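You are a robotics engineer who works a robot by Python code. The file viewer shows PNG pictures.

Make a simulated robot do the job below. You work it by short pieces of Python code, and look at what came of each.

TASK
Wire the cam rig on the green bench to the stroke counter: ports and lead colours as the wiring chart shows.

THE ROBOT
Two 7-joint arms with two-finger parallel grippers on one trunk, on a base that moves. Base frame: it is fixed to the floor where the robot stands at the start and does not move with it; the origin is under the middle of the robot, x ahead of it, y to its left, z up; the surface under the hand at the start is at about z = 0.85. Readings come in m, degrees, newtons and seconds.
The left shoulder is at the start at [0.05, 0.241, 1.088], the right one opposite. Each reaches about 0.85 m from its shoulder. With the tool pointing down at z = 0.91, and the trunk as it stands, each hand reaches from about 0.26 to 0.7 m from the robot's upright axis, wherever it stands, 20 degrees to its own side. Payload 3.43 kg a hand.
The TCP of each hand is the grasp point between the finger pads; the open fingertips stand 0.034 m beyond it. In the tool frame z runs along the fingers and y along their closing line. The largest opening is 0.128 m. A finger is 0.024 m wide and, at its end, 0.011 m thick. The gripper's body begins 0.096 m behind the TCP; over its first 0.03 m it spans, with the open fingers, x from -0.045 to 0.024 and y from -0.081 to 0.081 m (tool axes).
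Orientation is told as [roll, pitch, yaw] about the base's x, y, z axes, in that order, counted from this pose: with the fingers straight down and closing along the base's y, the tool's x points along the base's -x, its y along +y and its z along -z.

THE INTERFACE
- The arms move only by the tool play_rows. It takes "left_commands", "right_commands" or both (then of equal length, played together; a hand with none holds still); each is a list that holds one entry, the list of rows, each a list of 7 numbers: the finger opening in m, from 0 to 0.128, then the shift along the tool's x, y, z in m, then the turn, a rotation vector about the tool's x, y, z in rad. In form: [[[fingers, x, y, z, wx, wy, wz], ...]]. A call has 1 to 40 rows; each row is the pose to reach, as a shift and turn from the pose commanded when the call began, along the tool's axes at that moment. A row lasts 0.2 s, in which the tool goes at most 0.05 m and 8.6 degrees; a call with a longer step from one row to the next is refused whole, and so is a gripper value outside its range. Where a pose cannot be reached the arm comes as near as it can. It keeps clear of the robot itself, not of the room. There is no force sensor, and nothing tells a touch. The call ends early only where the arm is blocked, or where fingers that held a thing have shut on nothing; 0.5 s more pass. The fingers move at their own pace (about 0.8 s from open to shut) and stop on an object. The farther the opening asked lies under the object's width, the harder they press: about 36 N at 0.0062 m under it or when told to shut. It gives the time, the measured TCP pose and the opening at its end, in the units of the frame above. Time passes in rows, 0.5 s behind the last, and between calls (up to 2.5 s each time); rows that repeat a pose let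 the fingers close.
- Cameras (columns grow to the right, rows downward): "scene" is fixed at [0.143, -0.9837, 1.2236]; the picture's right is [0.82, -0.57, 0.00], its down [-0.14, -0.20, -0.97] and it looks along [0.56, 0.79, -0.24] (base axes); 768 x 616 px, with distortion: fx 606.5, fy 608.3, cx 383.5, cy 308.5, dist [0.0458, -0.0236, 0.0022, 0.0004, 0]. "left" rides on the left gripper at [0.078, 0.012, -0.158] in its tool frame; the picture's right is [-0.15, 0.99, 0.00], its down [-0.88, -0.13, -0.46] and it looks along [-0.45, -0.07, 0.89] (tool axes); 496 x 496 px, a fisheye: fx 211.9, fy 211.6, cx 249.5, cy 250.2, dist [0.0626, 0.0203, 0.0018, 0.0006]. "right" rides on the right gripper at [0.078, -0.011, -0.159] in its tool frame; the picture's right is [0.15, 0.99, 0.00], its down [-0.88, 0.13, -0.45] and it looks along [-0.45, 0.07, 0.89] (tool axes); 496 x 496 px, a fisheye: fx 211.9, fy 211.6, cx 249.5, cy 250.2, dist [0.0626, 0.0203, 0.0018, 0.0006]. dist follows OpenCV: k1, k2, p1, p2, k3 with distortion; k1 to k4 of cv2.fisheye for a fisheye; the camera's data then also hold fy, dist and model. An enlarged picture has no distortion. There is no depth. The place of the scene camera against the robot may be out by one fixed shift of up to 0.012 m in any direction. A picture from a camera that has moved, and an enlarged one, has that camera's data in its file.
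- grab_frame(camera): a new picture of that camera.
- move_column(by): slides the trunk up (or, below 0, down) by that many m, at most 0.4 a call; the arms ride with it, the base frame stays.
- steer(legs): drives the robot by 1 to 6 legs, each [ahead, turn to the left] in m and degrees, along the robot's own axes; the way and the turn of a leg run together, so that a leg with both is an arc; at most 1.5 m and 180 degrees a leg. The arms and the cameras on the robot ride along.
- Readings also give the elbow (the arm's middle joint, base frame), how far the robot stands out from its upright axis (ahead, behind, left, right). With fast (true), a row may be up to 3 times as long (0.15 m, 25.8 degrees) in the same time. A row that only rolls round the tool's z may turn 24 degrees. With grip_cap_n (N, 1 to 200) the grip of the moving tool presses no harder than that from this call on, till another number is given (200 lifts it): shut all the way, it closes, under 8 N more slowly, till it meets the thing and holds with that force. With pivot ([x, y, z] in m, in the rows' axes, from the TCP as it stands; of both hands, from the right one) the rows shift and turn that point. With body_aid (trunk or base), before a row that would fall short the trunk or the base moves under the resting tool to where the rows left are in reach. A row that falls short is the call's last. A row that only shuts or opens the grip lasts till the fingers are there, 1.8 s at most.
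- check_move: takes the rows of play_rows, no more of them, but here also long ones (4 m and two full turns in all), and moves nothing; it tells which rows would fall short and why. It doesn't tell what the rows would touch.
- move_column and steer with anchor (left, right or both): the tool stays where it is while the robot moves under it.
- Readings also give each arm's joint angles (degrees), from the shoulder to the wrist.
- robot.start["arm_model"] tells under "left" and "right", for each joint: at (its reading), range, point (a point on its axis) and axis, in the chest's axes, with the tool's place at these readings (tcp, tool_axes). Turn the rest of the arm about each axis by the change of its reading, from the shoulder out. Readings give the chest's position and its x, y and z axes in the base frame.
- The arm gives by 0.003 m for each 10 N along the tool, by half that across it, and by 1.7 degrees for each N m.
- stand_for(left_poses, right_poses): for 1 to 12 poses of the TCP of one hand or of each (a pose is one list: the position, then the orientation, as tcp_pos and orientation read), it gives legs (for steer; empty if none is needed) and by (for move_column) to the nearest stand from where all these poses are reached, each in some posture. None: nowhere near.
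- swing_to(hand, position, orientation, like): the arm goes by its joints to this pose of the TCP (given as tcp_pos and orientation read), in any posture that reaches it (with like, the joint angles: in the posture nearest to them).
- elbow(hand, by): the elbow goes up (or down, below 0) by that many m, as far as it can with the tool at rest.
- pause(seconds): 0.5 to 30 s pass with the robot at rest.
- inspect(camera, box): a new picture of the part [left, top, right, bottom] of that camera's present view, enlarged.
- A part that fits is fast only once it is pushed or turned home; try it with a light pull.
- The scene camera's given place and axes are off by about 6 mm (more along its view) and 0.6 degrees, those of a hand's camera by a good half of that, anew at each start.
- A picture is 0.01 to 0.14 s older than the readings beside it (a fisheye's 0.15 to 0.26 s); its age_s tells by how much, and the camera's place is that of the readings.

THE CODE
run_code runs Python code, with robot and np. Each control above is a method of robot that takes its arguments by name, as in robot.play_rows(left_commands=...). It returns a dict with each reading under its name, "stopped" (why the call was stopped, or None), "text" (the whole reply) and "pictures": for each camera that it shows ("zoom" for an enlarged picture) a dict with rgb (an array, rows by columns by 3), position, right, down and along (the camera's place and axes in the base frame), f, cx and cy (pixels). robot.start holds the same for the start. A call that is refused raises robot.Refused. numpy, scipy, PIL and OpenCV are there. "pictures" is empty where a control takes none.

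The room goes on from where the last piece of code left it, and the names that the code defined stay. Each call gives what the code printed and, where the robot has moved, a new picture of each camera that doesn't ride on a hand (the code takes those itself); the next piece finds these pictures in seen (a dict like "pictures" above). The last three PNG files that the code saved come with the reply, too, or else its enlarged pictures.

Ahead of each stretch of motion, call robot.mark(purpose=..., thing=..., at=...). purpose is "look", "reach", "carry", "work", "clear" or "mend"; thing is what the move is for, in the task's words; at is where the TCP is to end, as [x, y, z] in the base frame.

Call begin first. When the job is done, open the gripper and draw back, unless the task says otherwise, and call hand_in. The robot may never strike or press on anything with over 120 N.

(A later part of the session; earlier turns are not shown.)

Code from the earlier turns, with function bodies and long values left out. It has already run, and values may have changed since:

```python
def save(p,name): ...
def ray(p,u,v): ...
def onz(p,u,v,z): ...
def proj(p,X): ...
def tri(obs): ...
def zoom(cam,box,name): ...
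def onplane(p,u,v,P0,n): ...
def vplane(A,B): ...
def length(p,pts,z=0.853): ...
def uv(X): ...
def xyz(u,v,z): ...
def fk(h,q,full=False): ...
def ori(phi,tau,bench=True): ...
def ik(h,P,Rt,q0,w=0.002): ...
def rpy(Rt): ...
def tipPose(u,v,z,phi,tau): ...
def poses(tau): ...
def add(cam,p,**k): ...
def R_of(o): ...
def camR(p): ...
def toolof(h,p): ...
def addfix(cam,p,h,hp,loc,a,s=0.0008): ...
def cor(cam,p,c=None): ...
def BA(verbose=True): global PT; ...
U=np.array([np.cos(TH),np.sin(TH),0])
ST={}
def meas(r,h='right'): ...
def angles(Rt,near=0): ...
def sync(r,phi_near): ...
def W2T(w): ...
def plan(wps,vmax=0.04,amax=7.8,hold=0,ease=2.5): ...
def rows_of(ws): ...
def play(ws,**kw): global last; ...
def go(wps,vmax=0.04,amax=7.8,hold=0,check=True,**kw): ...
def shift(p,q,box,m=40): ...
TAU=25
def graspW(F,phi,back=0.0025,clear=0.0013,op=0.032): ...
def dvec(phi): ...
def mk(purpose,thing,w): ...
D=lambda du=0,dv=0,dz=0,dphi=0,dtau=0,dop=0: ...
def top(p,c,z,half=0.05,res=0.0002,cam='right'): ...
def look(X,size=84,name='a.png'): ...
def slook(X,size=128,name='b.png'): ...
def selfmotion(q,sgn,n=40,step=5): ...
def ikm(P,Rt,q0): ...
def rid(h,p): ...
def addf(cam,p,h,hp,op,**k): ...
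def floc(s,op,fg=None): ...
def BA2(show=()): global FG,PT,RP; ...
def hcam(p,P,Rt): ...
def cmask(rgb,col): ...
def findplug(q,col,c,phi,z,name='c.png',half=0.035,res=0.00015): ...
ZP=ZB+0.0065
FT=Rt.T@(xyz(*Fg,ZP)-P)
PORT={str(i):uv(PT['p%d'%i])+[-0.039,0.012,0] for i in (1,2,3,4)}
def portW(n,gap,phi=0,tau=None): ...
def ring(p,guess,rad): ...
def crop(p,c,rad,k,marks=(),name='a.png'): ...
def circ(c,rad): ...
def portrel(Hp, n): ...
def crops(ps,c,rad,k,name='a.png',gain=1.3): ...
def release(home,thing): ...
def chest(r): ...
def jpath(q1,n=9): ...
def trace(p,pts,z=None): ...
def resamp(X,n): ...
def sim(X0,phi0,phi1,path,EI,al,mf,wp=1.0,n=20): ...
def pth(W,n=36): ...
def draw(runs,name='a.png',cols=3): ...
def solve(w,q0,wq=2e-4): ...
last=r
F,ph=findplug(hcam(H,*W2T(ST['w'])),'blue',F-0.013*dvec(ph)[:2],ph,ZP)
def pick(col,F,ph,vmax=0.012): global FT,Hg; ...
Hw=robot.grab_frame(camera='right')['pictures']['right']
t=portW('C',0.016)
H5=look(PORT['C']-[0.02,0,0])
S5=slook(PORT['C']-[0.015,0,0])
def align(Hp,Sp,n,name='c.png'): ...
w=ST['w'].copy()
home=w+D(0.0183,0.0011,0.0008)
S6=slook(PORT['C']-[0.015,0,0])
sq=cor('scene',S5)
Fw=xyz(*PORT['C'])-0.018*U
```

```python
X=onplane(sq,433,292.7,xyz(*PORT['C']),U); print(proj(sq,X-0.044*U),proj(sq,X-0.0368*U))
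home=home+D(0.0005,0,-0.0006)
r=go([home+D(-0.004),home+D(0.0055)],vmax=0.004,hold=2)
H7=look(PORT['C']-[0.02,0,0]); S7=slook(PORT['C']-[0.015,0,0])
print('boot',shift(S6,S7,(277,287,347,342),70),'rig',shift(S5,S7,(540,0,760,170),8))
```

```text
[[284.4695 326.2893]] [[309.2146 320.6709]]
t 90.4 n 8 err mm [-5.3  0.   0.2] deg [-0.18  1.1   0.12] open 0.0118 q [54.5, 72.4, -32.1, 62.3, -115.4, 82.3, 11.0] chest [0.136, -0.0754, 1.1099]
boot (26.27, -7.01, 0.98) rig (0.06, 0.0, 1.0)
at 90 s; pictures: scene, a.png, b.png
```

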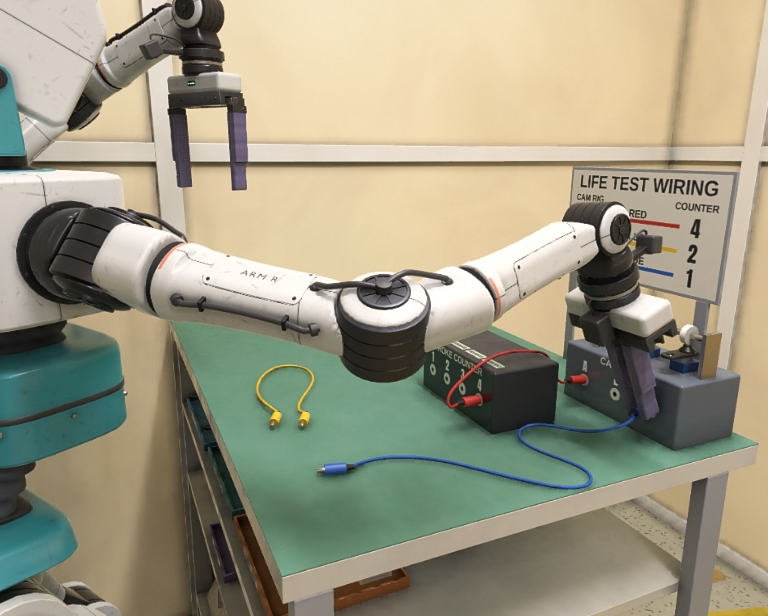

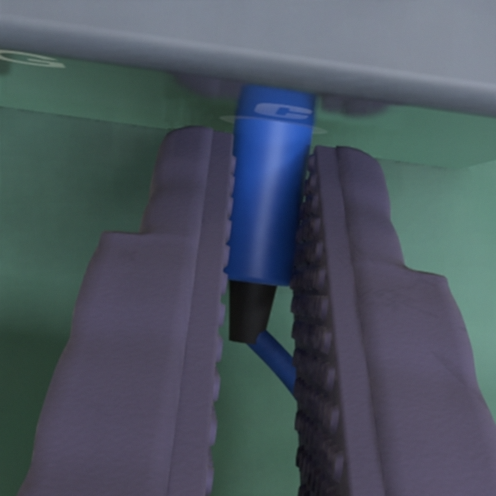

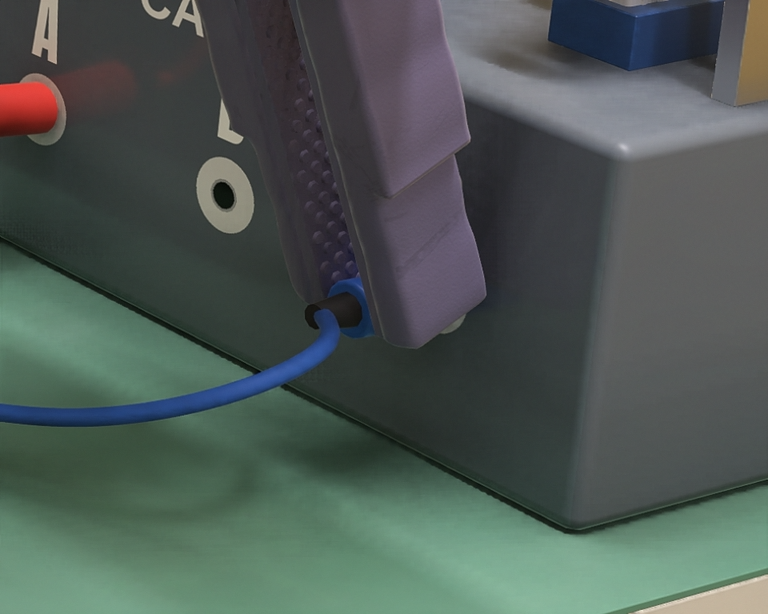

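```python
r=go([home+D(-0.0016)],vmax=0.004,hold=1)
S8=slook(PORT['C']-[0.015,0,0],name=None); s=shift(S7,S8,(303,280,373,335),40); print('boot',s)
assert abs(s[0])<1.5
release(home+D(-0.0005),'blue plug in cam rig port C')
w=ST['w'].copy(); F=np.array([.5175,-.3205]); ph=167; g=graspW(F,ph,back=0.0035,op=0.028)
mk('reach','blue lead, second plug',g)
r=go([w+D(-0.008,0,0.03),[0.83,-0.40,1.01,30,22,0.028],[0.64,-0.36,0.98,130,22,0.028],g+D(dz=0.03)],vmax=0.035,hold=2)
print(r['right_elbow'])
H=look([*(F-0.013*dvec(ph)[:2]),ZP]); S=slook(PORT['C']-[0.015,0,0])
F,ph=findplug(hcam(H,*W2T(ST['w'])),'blue',F-0.013*dvec(ph)[:2],ph,ZP)
print(uv(toolof('right',H)[0])-ST['w'][:3],'red A',shift(S5,S,(2,70,70,150),8))
```

```text
t 91.6 n 5 err mm [ 0.7  0.3 -0.2] deg [-0.18 -0.2   0.02] open 0.0118 q [52.0, 74.3, -31.7, 65.1, -114.0, 80.4, 12.8] chest [0.1387, -0.0762, 1.1094]
boot (-0.75, 2.87, 0.98)
t 92.4 n 2 err mm [-0.9  0.4  1.3] deg [-0.09 -0.2   0.06] open 0.0277 q [52.3, 74.1, -31.7, 64.9, -114.3, 80.5, 12.8] chest [0.1383, -0.076, 1.1094]
t 97.8 n 27 err mm [-0.2  0.2  1.7] deg [-0.07  0.12  0.14] open 0.0277 q [54.8, 109.4, -59.0, 117.5, -61.3, 97.7, -126.5] chest [0.1374, -0.0766, 1.1101]
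[0.3071, -0.5874, 1.1693]
plug F [ 0.5171 -0.32  ] phi 166.6 len 0.0269 wid 0.0131
[-0.0014 -0.0003  0.0008] red A (-0.0, -0.04, 1.0)
at 98 s; pictures: scene, a.png, b.png, c.png
```

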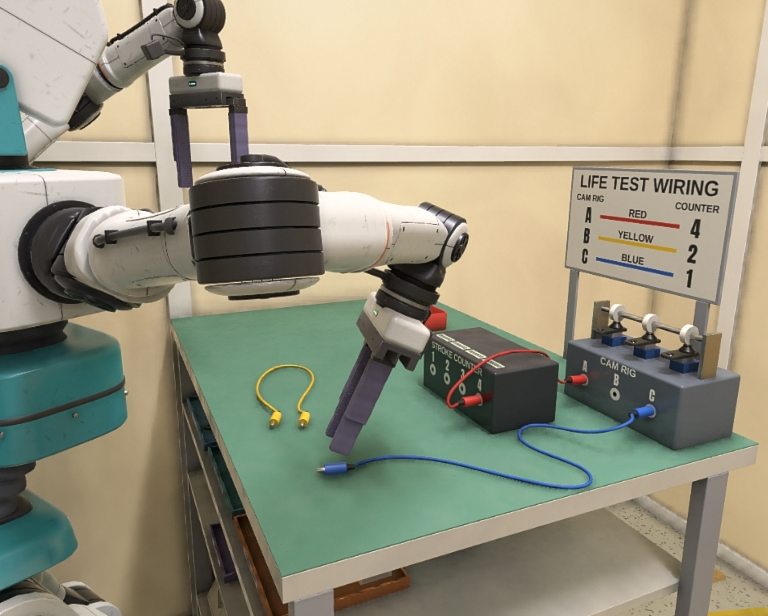

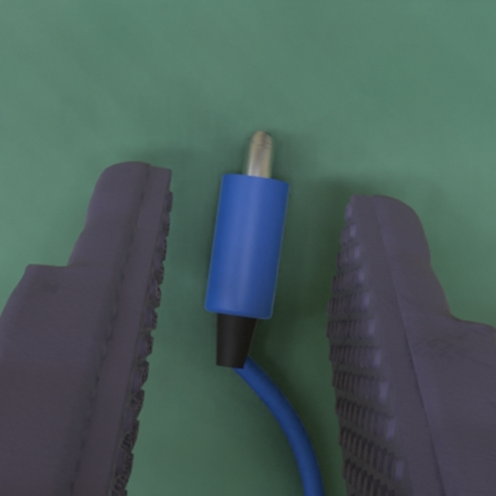

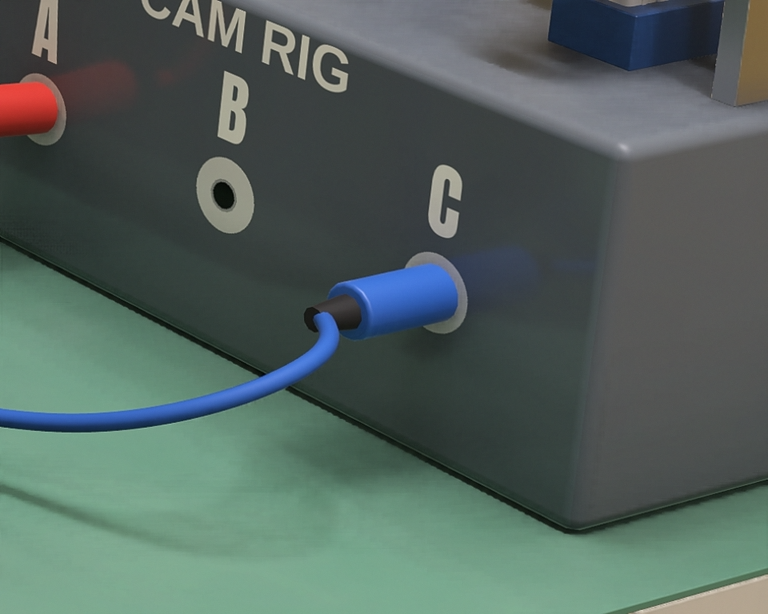

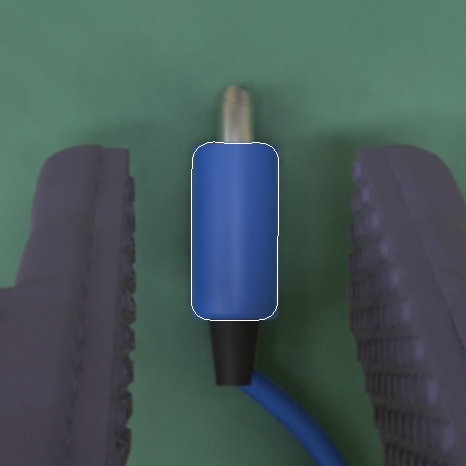

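```python
ST['w'][2]+=0.0006
F,ph=findplug(hcam(H,*W2T(ST['w'])),'blue',F-0.013*dvec(ph)[:2],ph,ZP,name=None)
w=pick('blue',F,ph)
t=portW('1',0.016); mk('carry','blue lead, second plug to counter port 1',portW('1',0))
r=go([w+D(0.001,0.005,0.03,-4),[0.585,-0.20,0.94,95,25,0],[0.66,-0.148,0.935,20,25,0],t+D(-0.012,0,0.002),t],vmax=0.03,hold=2)
H5=look(PORT['1']-[0.02,0,0]); S5=slook(PORT['1']-[0.015,0,0]); d=align(H5,S5,'1'); print(r['right_elbow'])
```

```text
plug F [ 0.517 -0.32 ] phi 166.6 len 0.027 wid 0.0131
t 100.0 n 8 err mm [ 1.1 -0.9  0.2] deg [-0.18  0.04 -0.13] open 0.0114 q [52.8, 108.6, -63.1, 117.7, -63.9, 92.3, -127.4] chest [0.1374, -0.0766, 1.1101]
plug F [ 0.5164 -0.3206] phi 167.4 len 0.0271 wid 0.0131
F in tool [ 0.0135 -0.0007  0.0401]
t 105.5 n 27 err mm [1.3 1.7 0.3] deg [-0.27 -0.3  -0.13] open 0.0114 q [49.5, 67.2, -38.3, 125.4, -120.2, 103.6, 73.1] chest [0.1374, -0.0766, 1.1102]
rings [259.6642 132.6404] [436.6285 303.1751] [436.4499 302.3507]
hole - F by hand camera, mm [15.1  0.1 -0.2]
[0.4675, -0.5114, 1.0363]
at 106 s; pictures: scene, a.png, b.png, c.png
```

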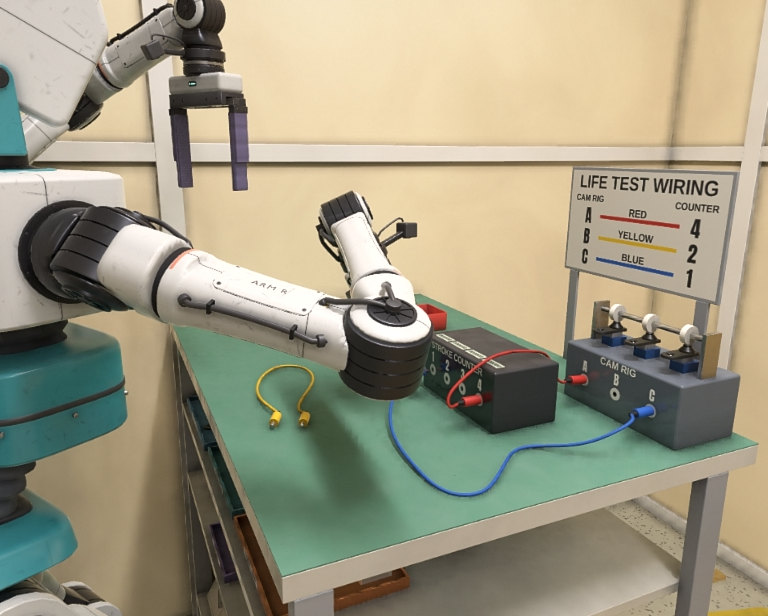

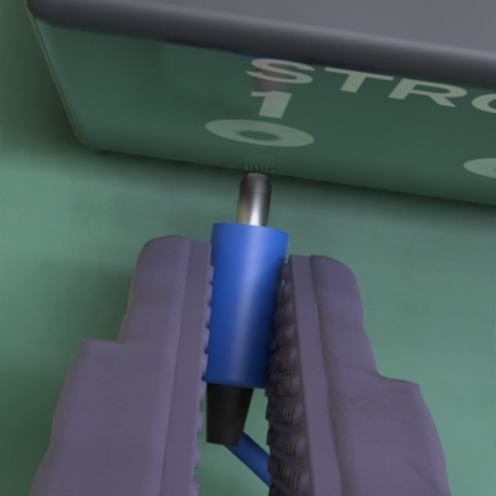

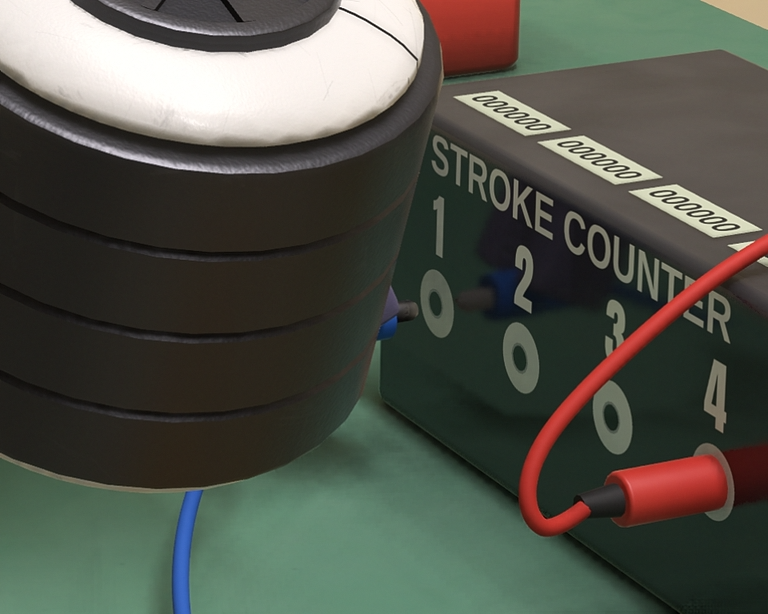

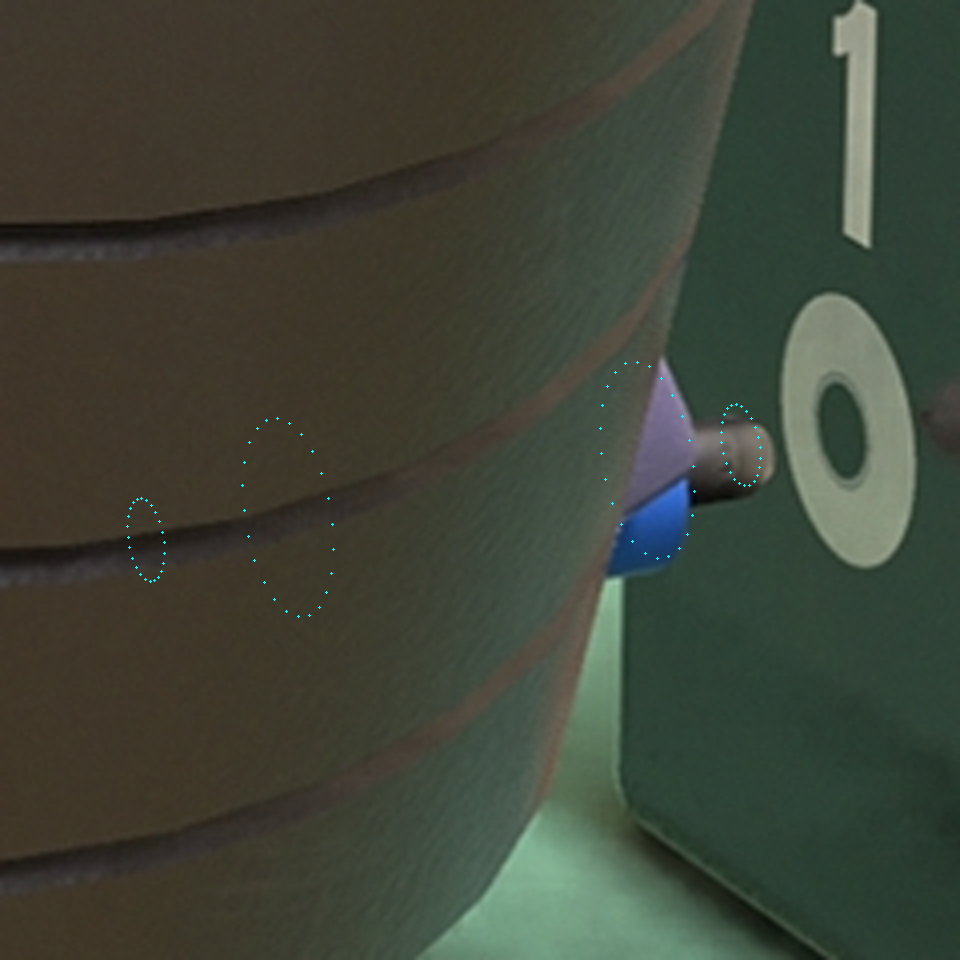

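```python
w=ST['w'].copy(); home=w+D(0.0155,0.0002,0.0002)
mk('work','blue plug into counter port 1',home)
r=go([home+D(-0.010),home+D(-0.001)],vmax=0.004)
H6=look(PORT['1']-[0.02,0,0]); S6=slook(PORT['1']-[0.015,0,0])
print('counter',shift(S5,S6,(540,130,760,240),8))
```

```text
t 107.0 n 6 err mm [-3.6  0.7 -0.3] deg [0.  0.6 0. ] open 0.0114 q [50.3, 66.5, -38.2, 122.5, -119.7, 103.2, 70.8] chest [0.137, -0.0765, 1.1102]
counter (0.0, 0.0, 1.0)
at 107 s; pictures: scene, a.png, b.png
```

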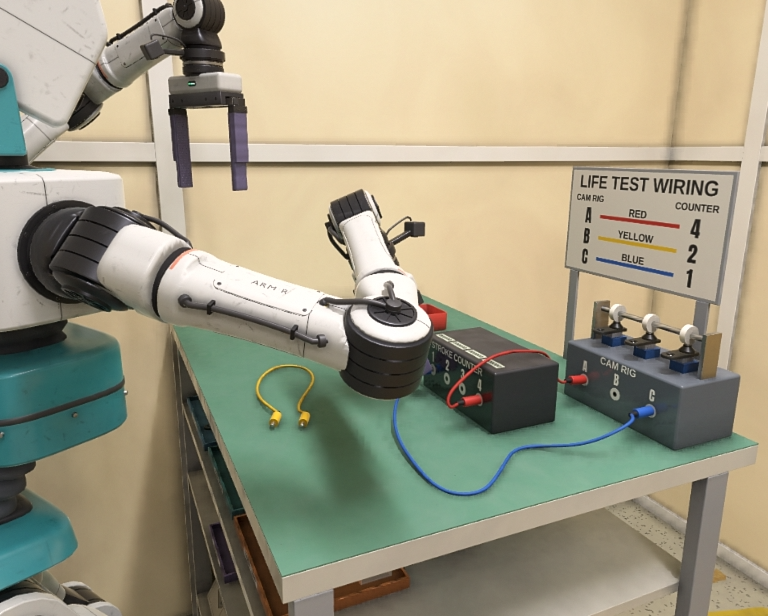

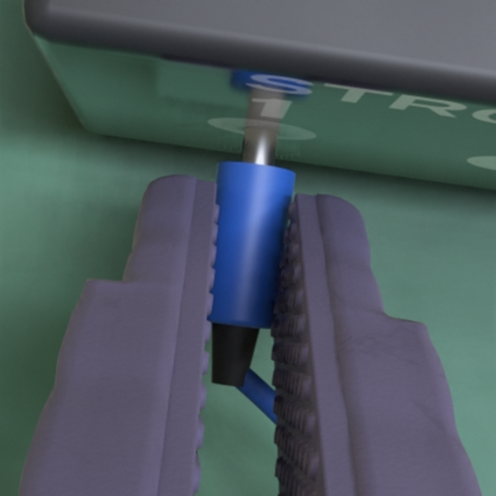

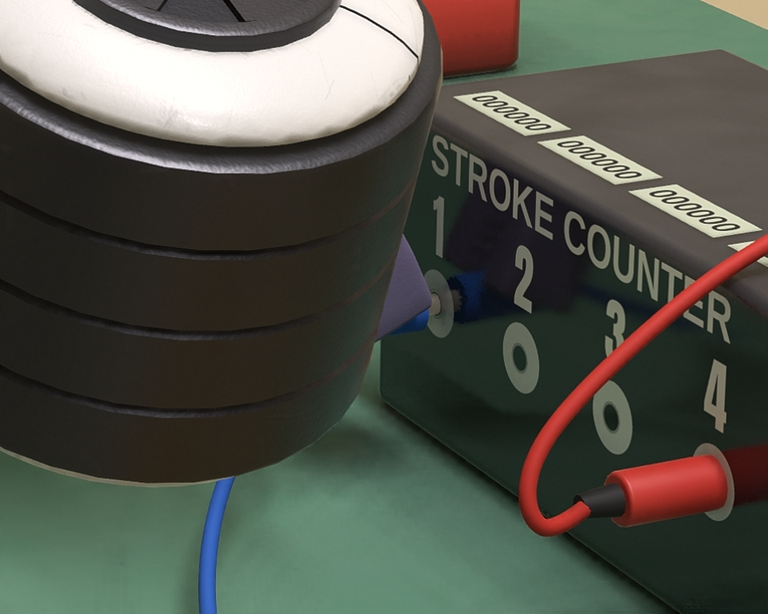

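```python
home=home+D(0.001)
r=go([home+D(0.0055)],vmax=0.004,hold=2)
H7=look(PORT['1']-[0.02,0,0]); S7=slook(PORT['1']-[0.015,0,0])
print('counter',shift(S5,S7,(540,130,760,240),8))
```

```text
t 108.2 n 6 err mm [-4.8  0.9  0.9] deg [-0.   0.9  0.2] open 0.0114 q [50.8, 65.9, -38.3, 120.6, -119.7, 103.1, 69.4] chest [0.136, -0.0763, 1.111]
counter (0.02, -0.0, 1.0)
at 108 s; pictures: scene, a.png, b.png
```

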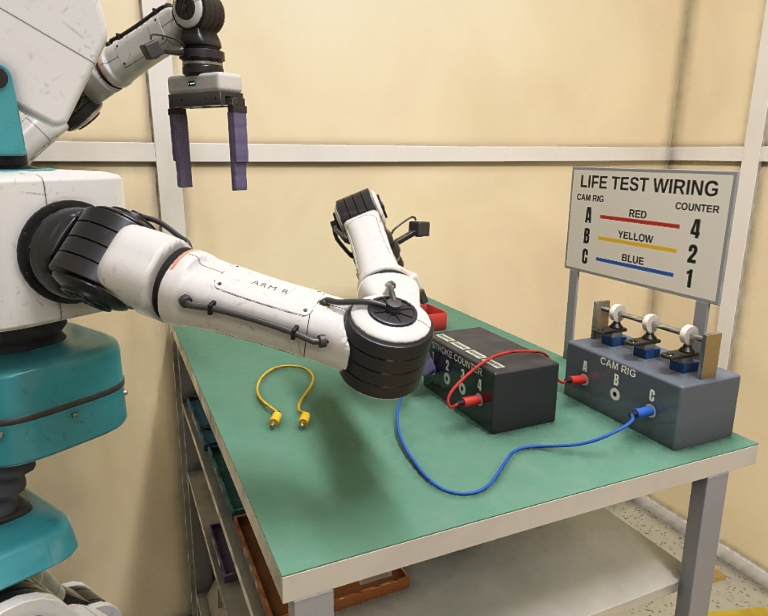

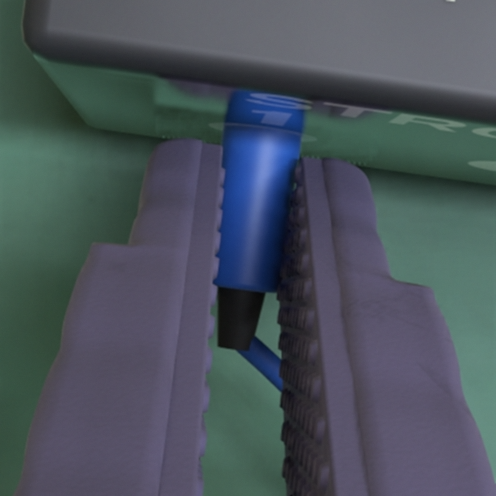

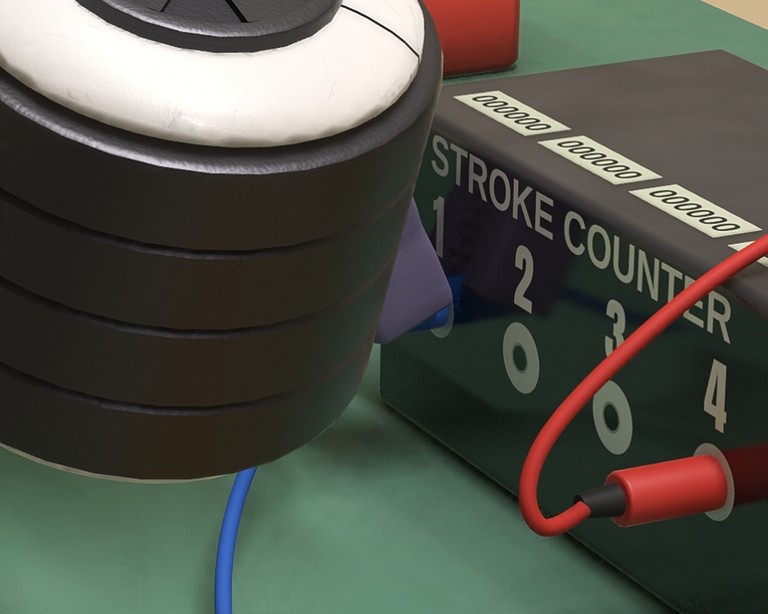

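```python
r=go([home+D(-0.0014)],vmax=0.004,hold=1)
S8=slook(PORT['1']-[0.015,0,0],name=None); s=shift(S7,S8,(405,240,452,340),40); print('finger',s); H8=look(PORT['1']-[0.02,0,0])
assert abs(s[0])<2
release(home+D(-0.0003),'blue plug in counter port 1')
w=ST['w'].copy()
r=go([w+D(-0.008,0,0.03),w+D(-0.03,0,0.06,4,-2)],vmax=0.025)
H9=look(PORT['1']-[0.02,0,0],name='b.png')
FL=D(dphi=180,dtau=-2*TAU)
wy=graspW([.5325,-.186],-114,back=0.0035,op=0.028)+FL+D(dz=0.065)
q1,m=solve(wy,[118,55,-120,124,-66,98,25]); print(q1,m); jpath(q1)
```

```text
t 109.3 n 5 err mm [ 1.8  0.6 -0.5] deg [ 0.18 -0.1   0.18] open 0.0114 q [50.2, 66.4, -38.3, 122.0, -120.5, 102.6, 70.4] chest [0.1387, -0.0765, 1.11]
finger (-0.8, 0.78, 0.97)
t 110.2 n 2 err mm [ 0.8  0.3 -0.5] deg [ 0.27 -0.1   0.03] open 0.0281 q [50.2, 66.4, -38.3, 121.9, -120.5, 102.6, 70.4] chest [0.1383, -0.0765, 1.11]
t 111.6 n 5 err mm [ 0.8  1.  -1.3] deg [-0.26 -0.22  0.18] open 0.0281 q [65.5, 69.0, -42.8, 124.6, -107.4, 108.6, 70.1] chest [0.1386, -0.077, 1.1104]
[ 123.6712   54.9357 -117.53    123.3417  -62.6858  103.2244   26.678 ] 11.775617669694867
0.0 [ 0.702 -0.152  0.983] [ 4. 23.] elbow [ 0.56 -0.42  1.07]
0.12 [ 0.678 -0.132  0.971] [15. 18.] elbow [ 0.57 -0.41  1.08]
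0.25 [ 0.654 -0.119  0.962] [25. 12.] elbow [ 0.57 -0.4   1.09]
0.38 [ 0.631 -0.113  0.955] [34.  6.] elbow [ 0.58 -0.39  1.11]
0.5 [ 0.61  -0.113  0.949] [43. -0.] elbow [ 0.59 -0.39  1.13]
0.62 [ 0.59  -0.119  0.946] [51. -7.] elbow [ 0.59 -0.38  1.15]
0.75 [ 0.573 -0.129  0.946] [ 58. -13.] elbow [ 0.59 -0.37  1.17]
0.88 [ 0.558 -0.143  0.948] [ 63. -19.] elbow [ 0.58 -0.37  1.19]
1.0 [ 0.544 -0.16   0.953] [ 66. -25.] elbow [ 0.58 -0.37  1.21]
at 112 s; pictures: scene, a.png, b.png
```

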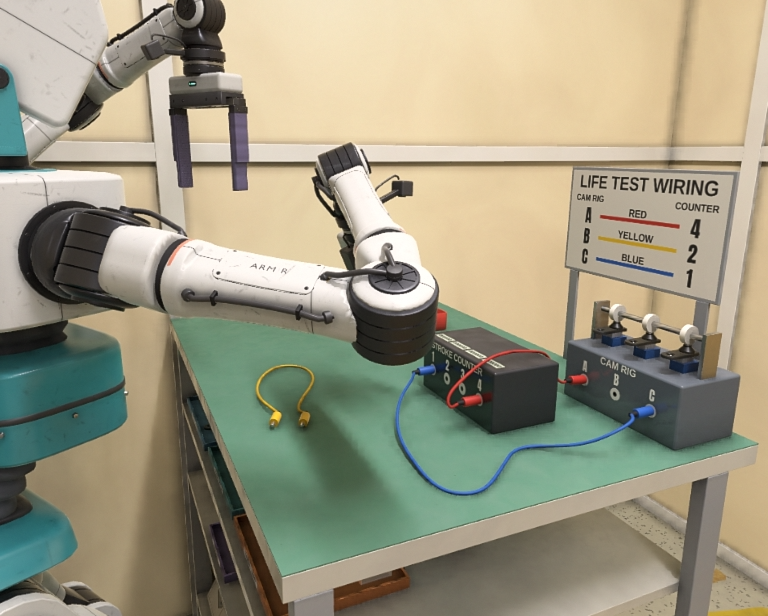

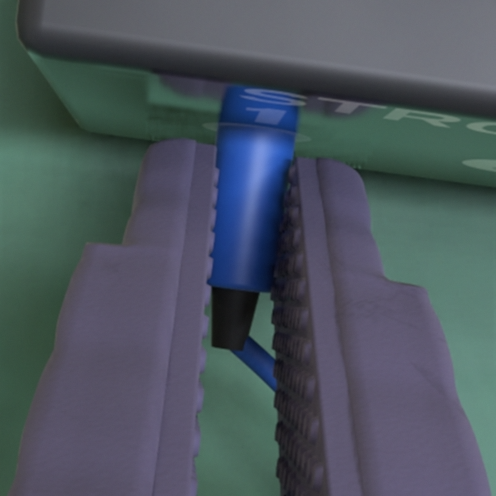

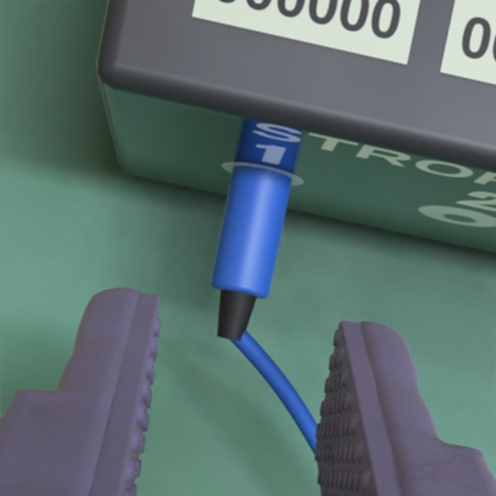

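```python
F=np.array([.5316,-.188]); ph=-114
wy=graspW(F,ph,back=0.0035,op=0.028)+FL+D(dz=0.055)
q1,m=solve(wy,[118,55,-120,124,-66,98,25])
mk('reach','yellow lead, first plug',wy+D(dz=-0.055))
P,Rt=W2T(wy); r=robot.swing_to(hand='right',position=list(map(float,P)),orientation=list(map(float,rpy(Rt))),like=list(map(float,q1))); last=r; print(r['text'])
ST['w']=wy.copy(); print(uv(meas(r)[0])-wy[:3])
H=look([*(F-0.013*dvec(ph)[:2]),ZP]); S=slook([*F,0.885]); findplug(hcam(H,*W2T(ST['w'])),'yellow',F-0.013*dvec(ph)[:2],ph,ZP)
print(uv(toolof('right',H)[0])-ST['w'][:3])
```

```text
clock: 114.4
left_tcp_pos: [0.4912, 0.0383, 1.1959]
left_orientation: [-0.1, 0.1, 20.2]
left_opening: 0.128
left_joint angles: [128.6, 4.8, -80.2, 70.4, 124.5, -112.5, 76.1]
left_elbow: [0.3224, 0.2559, 1.3073]
right_tcp_pos: [0.5086, -0.2497, 0.9438]
right_orientation: [0.0, -25.0, -123.8]
right_opening: 0.0281
right_joint angles: [122.7, 55.3, -118.3, 123.9, -64.2, 102.2, 26.8]
right_elbow: [0.5043, -0.4565, 1.2091]
trunk travel left (down, up): [-0.281, 0.12]
robot x, y, heading: [0.1386, -0.0784, 20.0]
stands out: [0.423, 0.28, 0.312, 0.554]
chest position: [0.1386, -0.0771, 1.1109]
chest axes: [[0.9392, 0.3435, 0.0], [-0.3435, 0.9392, 0.0001], [0.0, -0.0001, 1.0]]
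[0.0001 0.0013 0.0008]
plug F [ 0.5297 -0.1914] phi -114.7 len 0.03 wid 0.0135
[-0.0021 -0.0004 -0.0001]
at 114 s; pictures: scene, a.png, b.png, c.png
```

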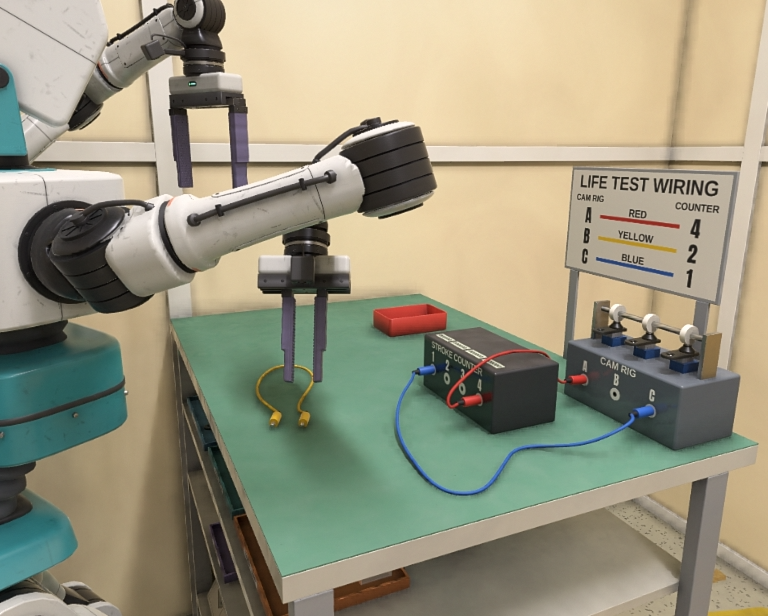

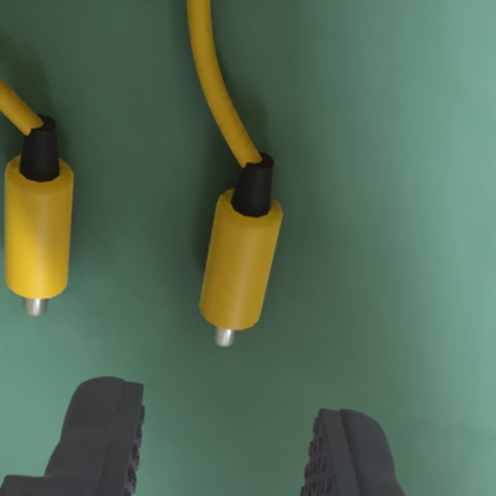

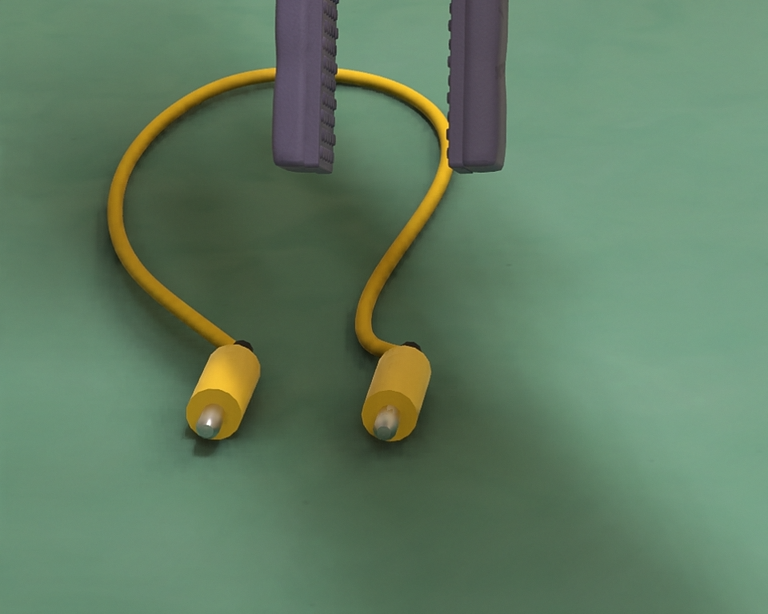

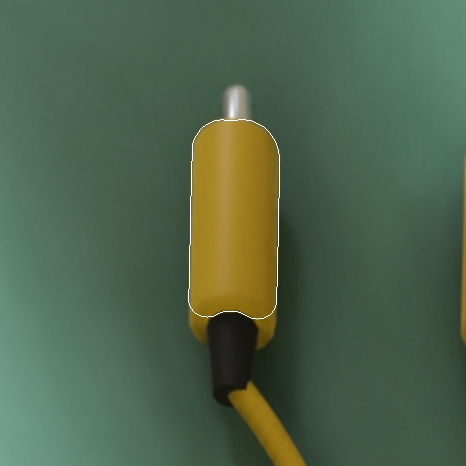

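```python
def findplug2(q,col,c,phi,z,name='c.png'):
    F,ph=findplug(q,col,c,phi,z,name); C=uv(q['position']); X=np.r_[F,z]; X=X+(C-X)*0.0065/(C[2]-z)
    d=dvec(ph)[:2]; F=F+d*((X[:2]-F)@d); print(' corrected F',F); return F,ph
F,ph=findplug2(hcam(H,*W2T(ST['w'])),'yellow',F-0.013*dvec(ph)[:2],ph,ZP,None)
Fs=uv(onz(cor('scene',S),388,415,ZP)); print('scene F',Fs,'y1',uv(onz(cor('scene',S),214,414,ZP)))
P,Rt=W2T(ST['w']); print([proj(cor('scene',S),P+Rt@floc(s,0.0281)).round(0) for s in [(1,1),(1,-1),(-1,1),(-1,-1)]])
def pickd(F,ph,vmax=0.016):
    g=graspW(F,ph,back=0.004,op=ST['w'][5])+FL; c=g.copy(); c[5]=0
    ws=np.vstack([plan([g+D(dz=0.015),g],vmax=vmax,hold=1,ease=3.5),c])
    k=robot.check_move(right_commands=[rows_of(ws)]); assert 'every row is in reach' in k['text'],k['text']
    r=play(ws); assert not r['stopped']; return c
assert np.linalg.norm(F-Fs[:2])<0.004
w=pickd(F,ph)
Hg=look([*(F-0.013*dvec(ph)[:2]),ZP]); Sg=slook([*F,0.885]); Fg,_=findplug2(hcam(Hg,*W2T(ST['w'])),'yellow',F-0.013*dvec(ph)[:2],ph,ZP)
P,Rt=W2T(ST['w']); FT=Rt.T@(xyz(*Fg,ZP)-P); print('F in tool',FT)
```

```text
plug F [ 0.5297 -0.1914] phi -114.7 len 0.03 wid 0.0135
 corrected F [ 0.532  -0.1863]
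scene F [ 0.5319 -0.1857  0.8573] y1 [ 0.4951 -0.1688  0.8573]
[array([[460., 178.]]), array([[332., 178.]]), array([[450., 171.]]), array([[318., 171.]])]
t 116.7 n 9 err mm [ 0.4 -0.2  0. ] deg [-0.17 -0.12  0.22] open 0.0112 q [115.1, 54.4, -121.1, 124.0, -71.7, 95.9, 28.0] chest [0.1383, -0.0773, 1.1098]
plug F [ 0.5297 -0.1934] phi -112.5 len 0.0302 wid 0.0114
 corrected F [ 0.5328 -0.1859]
F in tool [-0.0129  0.0006  0.0399]
at 117 s; pictures: scene, a.png, b.png, c.png
```

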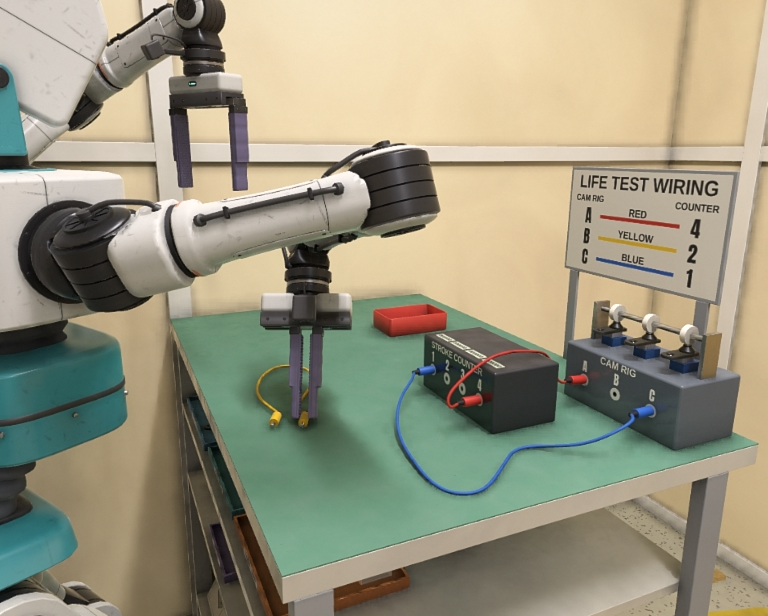

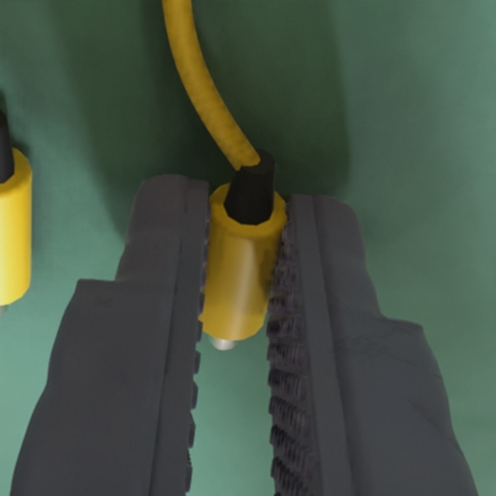

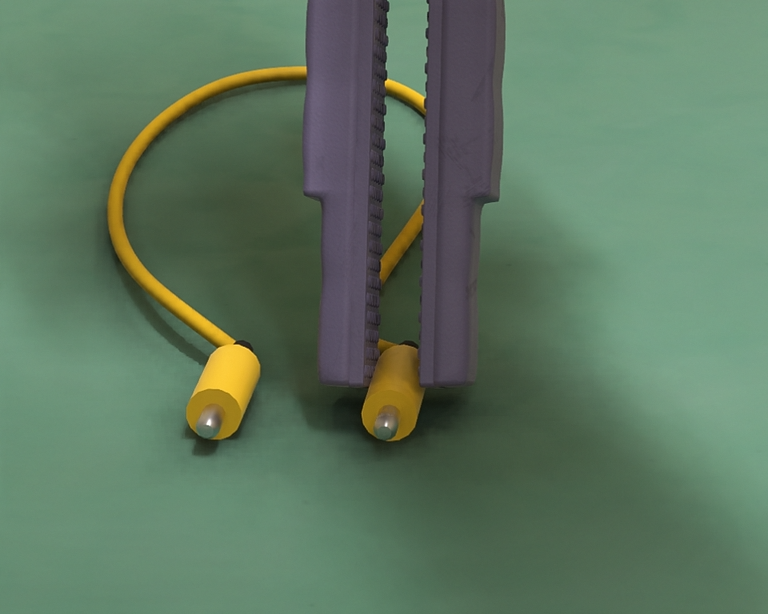

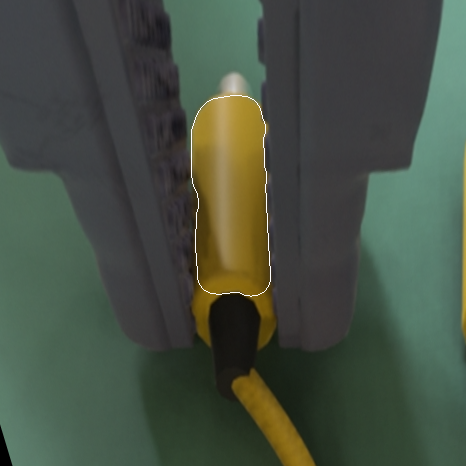

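```python
FT[1]=0.0
def portWd(n,gap): return np.r_[PORT[n]-gap*dvec(0)-uv(ori(180,-TAU)@FT),180,-TAU,0.0]
t=portWd('2',0.016); mk('carry','yellow lead, first plug to counter port 2',portWd('2',0))
r=go([w+D(0.003,-0.001,0.03,4),[0.615,-0.185,0.955,130,-25,0],t+D(-0.016,0,0.025,-2),t],vmax=0.025,hold=2)
H5=look(PORT['2']-[0.02,0,0]); S5=slook(PORT['2']-[0.015,0,0]); print(r['right_elbow'])
```

```text
t 121.0 n 21 err mm [-0.5  0.4 -1.1] deg [0.  0.  0.1] open 0.0112 q [120.5, 83.0, -116.9, 127.2, -109.0, 83.5, -105.6] chest [0.1383, -0.0773, 1.11]
[0.4221, -0.5507, 1.1319]
at 121 s; pictures: scene, a.png, b.png
```

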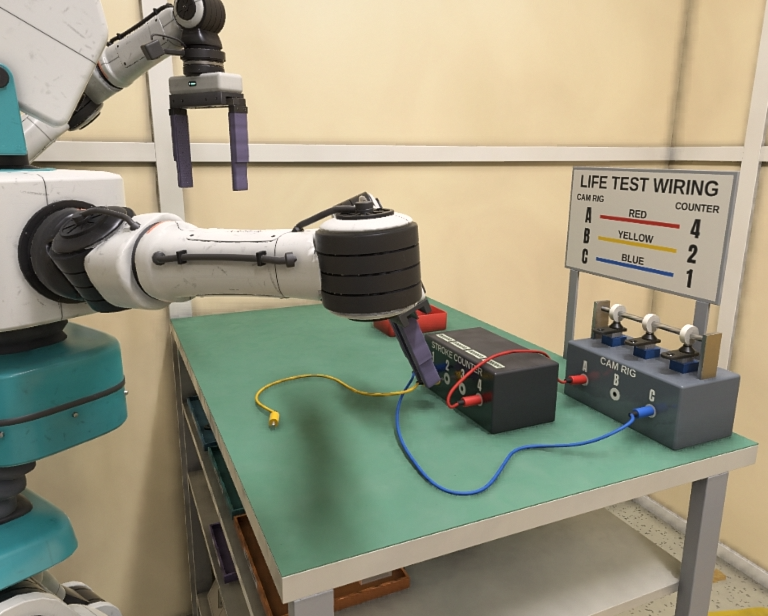

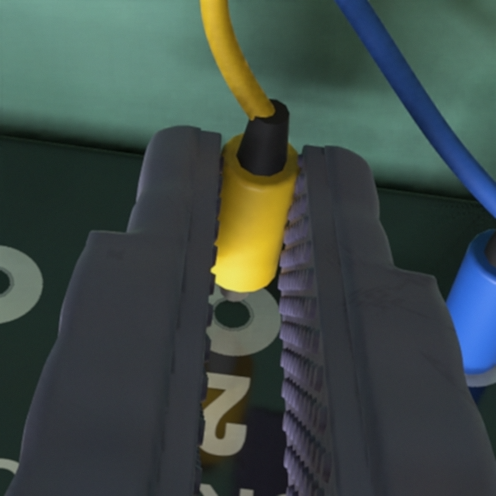

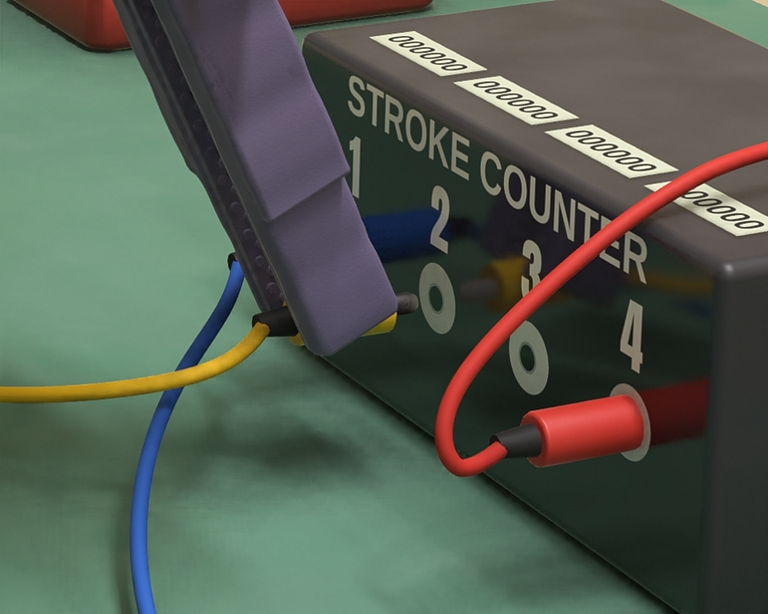

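```python
hq=hcam(H5,*W2T(ST['w'])); sq=cor('scene',S5); b=ring(S5,(437,298),60); print(b)
Pp,e1=tri([(hq,231.5,314),(sq,*(b if b is not None else (437,298)))]); Cn,e2=tri([(hq,233,286.5),(sq,408,304)]); Tl,e3=tri([(hq,274,110),(sq,257,324)])
print(uv(Pp),uv(Cn),uv(Tl),e1,e2,e3); d=uv(Pp-Cn); print(d*1000,uv(Cn-Tl)*1000)
assert abs(d[1])<0.002 and abs(d[2])<0.002 and 0.006<d[0]<0.013
w=ST['w'].copy(); home=w+D(d[0]+0.0062,d[1],d[2]-0.0002)
mk('work','yellow plug into counter port 2',home)
r=go([home+D(-0.011),home+D(-0.002)],vmax=0.004,hold=1)
H6=look(PORT['2']-[0.02,0,0]); S6=slook(PORT['2']-[0.015,0,0])
print('counter',shift(S5,S6,(370,30,660,180),8),'finger',shift(S5,S6,(285,200,370,335),70),proj(sq,Cn+xyz(*(ST['w']-w)[:3]))-proj(sq,Cn))
```

```text
[436.8152 297.7262]
[ 0.7584 -0.1939  0.8909] [ 0.7498 -0.1945  0.8911] [ 0.7069 -0.1934  0.8917] [0.0002, 0.0002] [0.0001, 0.0001] [0.0003, 0.0003]
[ 8.6216  0.6733 -0.1375] [42.8736 -1.1393 -0.6206]
t 122.5 n 7 err mm [-1.7 -0.6 -0.4] deg [-0.18  0.8   0.02] open 0.0114 q [119.9, 81.6, -116.8, 124.3, -108.1, 82.6, -107.1] chest [0.136, -0.0764, 1.1114]
counter (0.01, 0.0, 0.99) finger (36.06, -3.31, 0.98) [[42.4304 -7.0029]]
at 123 s; pictures: scene, a.png, b.png
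```

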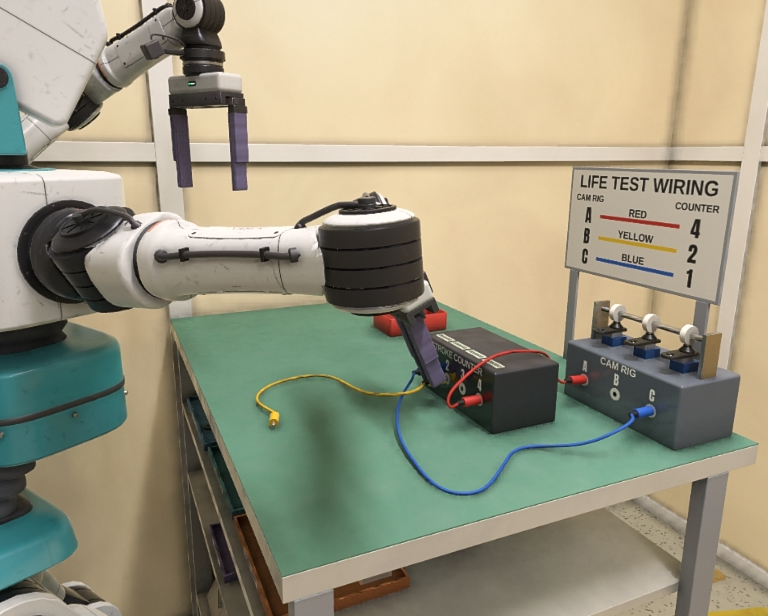

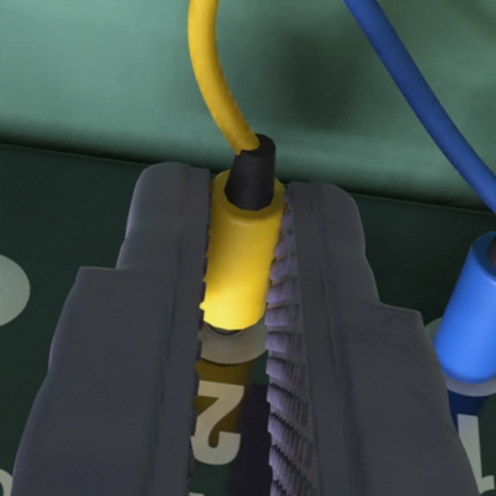

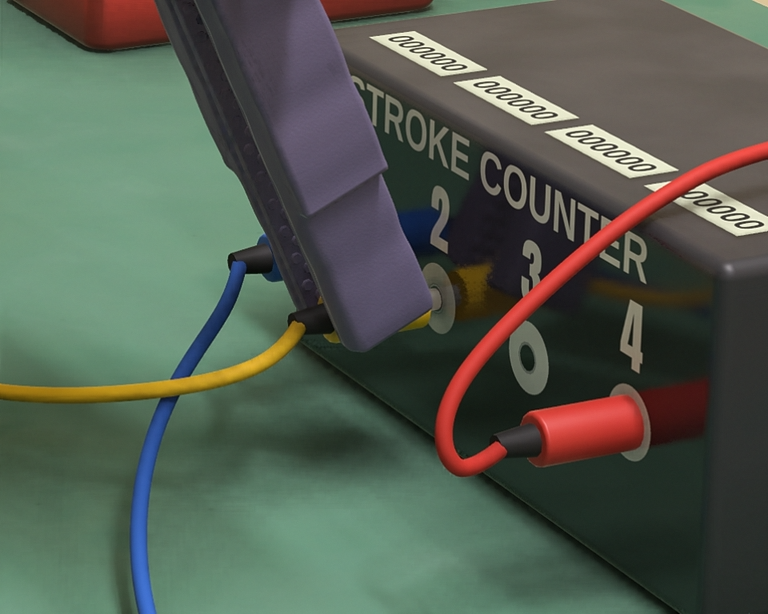

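```python
home=home+D(0.0007,0,0.0003)
r=go([home+D(0.0055)],vmax=0.004,hold=2)
H7=look(PORT['2']-[0.02,0,0]); S7=slook(PORT['2']-[0.015,0,0],name=None)
print('counter',shift(S5,S7,(370,30,660,180),8),'finger',shift(S5,S7,(285,200,370,335),70),'boot',shift(S5,S7,(248,303,300,340),70))
crop(S7,(390,300),110,4,[proj(sq,circ(Pp,0.0065)),proj(sq,circ(Pp-0.0265*U,0.0065)),proj(sq,circ(Pp-0.0368*U,0.0027))],'b.png')
```

```text
t 123.8 n 6 err mm [-4.2  0.1 -1.6] deg [-0.09  1.2   0.06] open 0.0114 q [119.5, 80.9, -116.6, 122.5, -107.4, 82.2, -108.1] chest [0.1357, -0.0764, 1.1114]
counter (0.03, -0.0, 0.97) finger (56.71, -7.15, 0.97) boot (56.32, -6.29, 0.79)
at 124 s; pictures: scene, a.png, b.png
```

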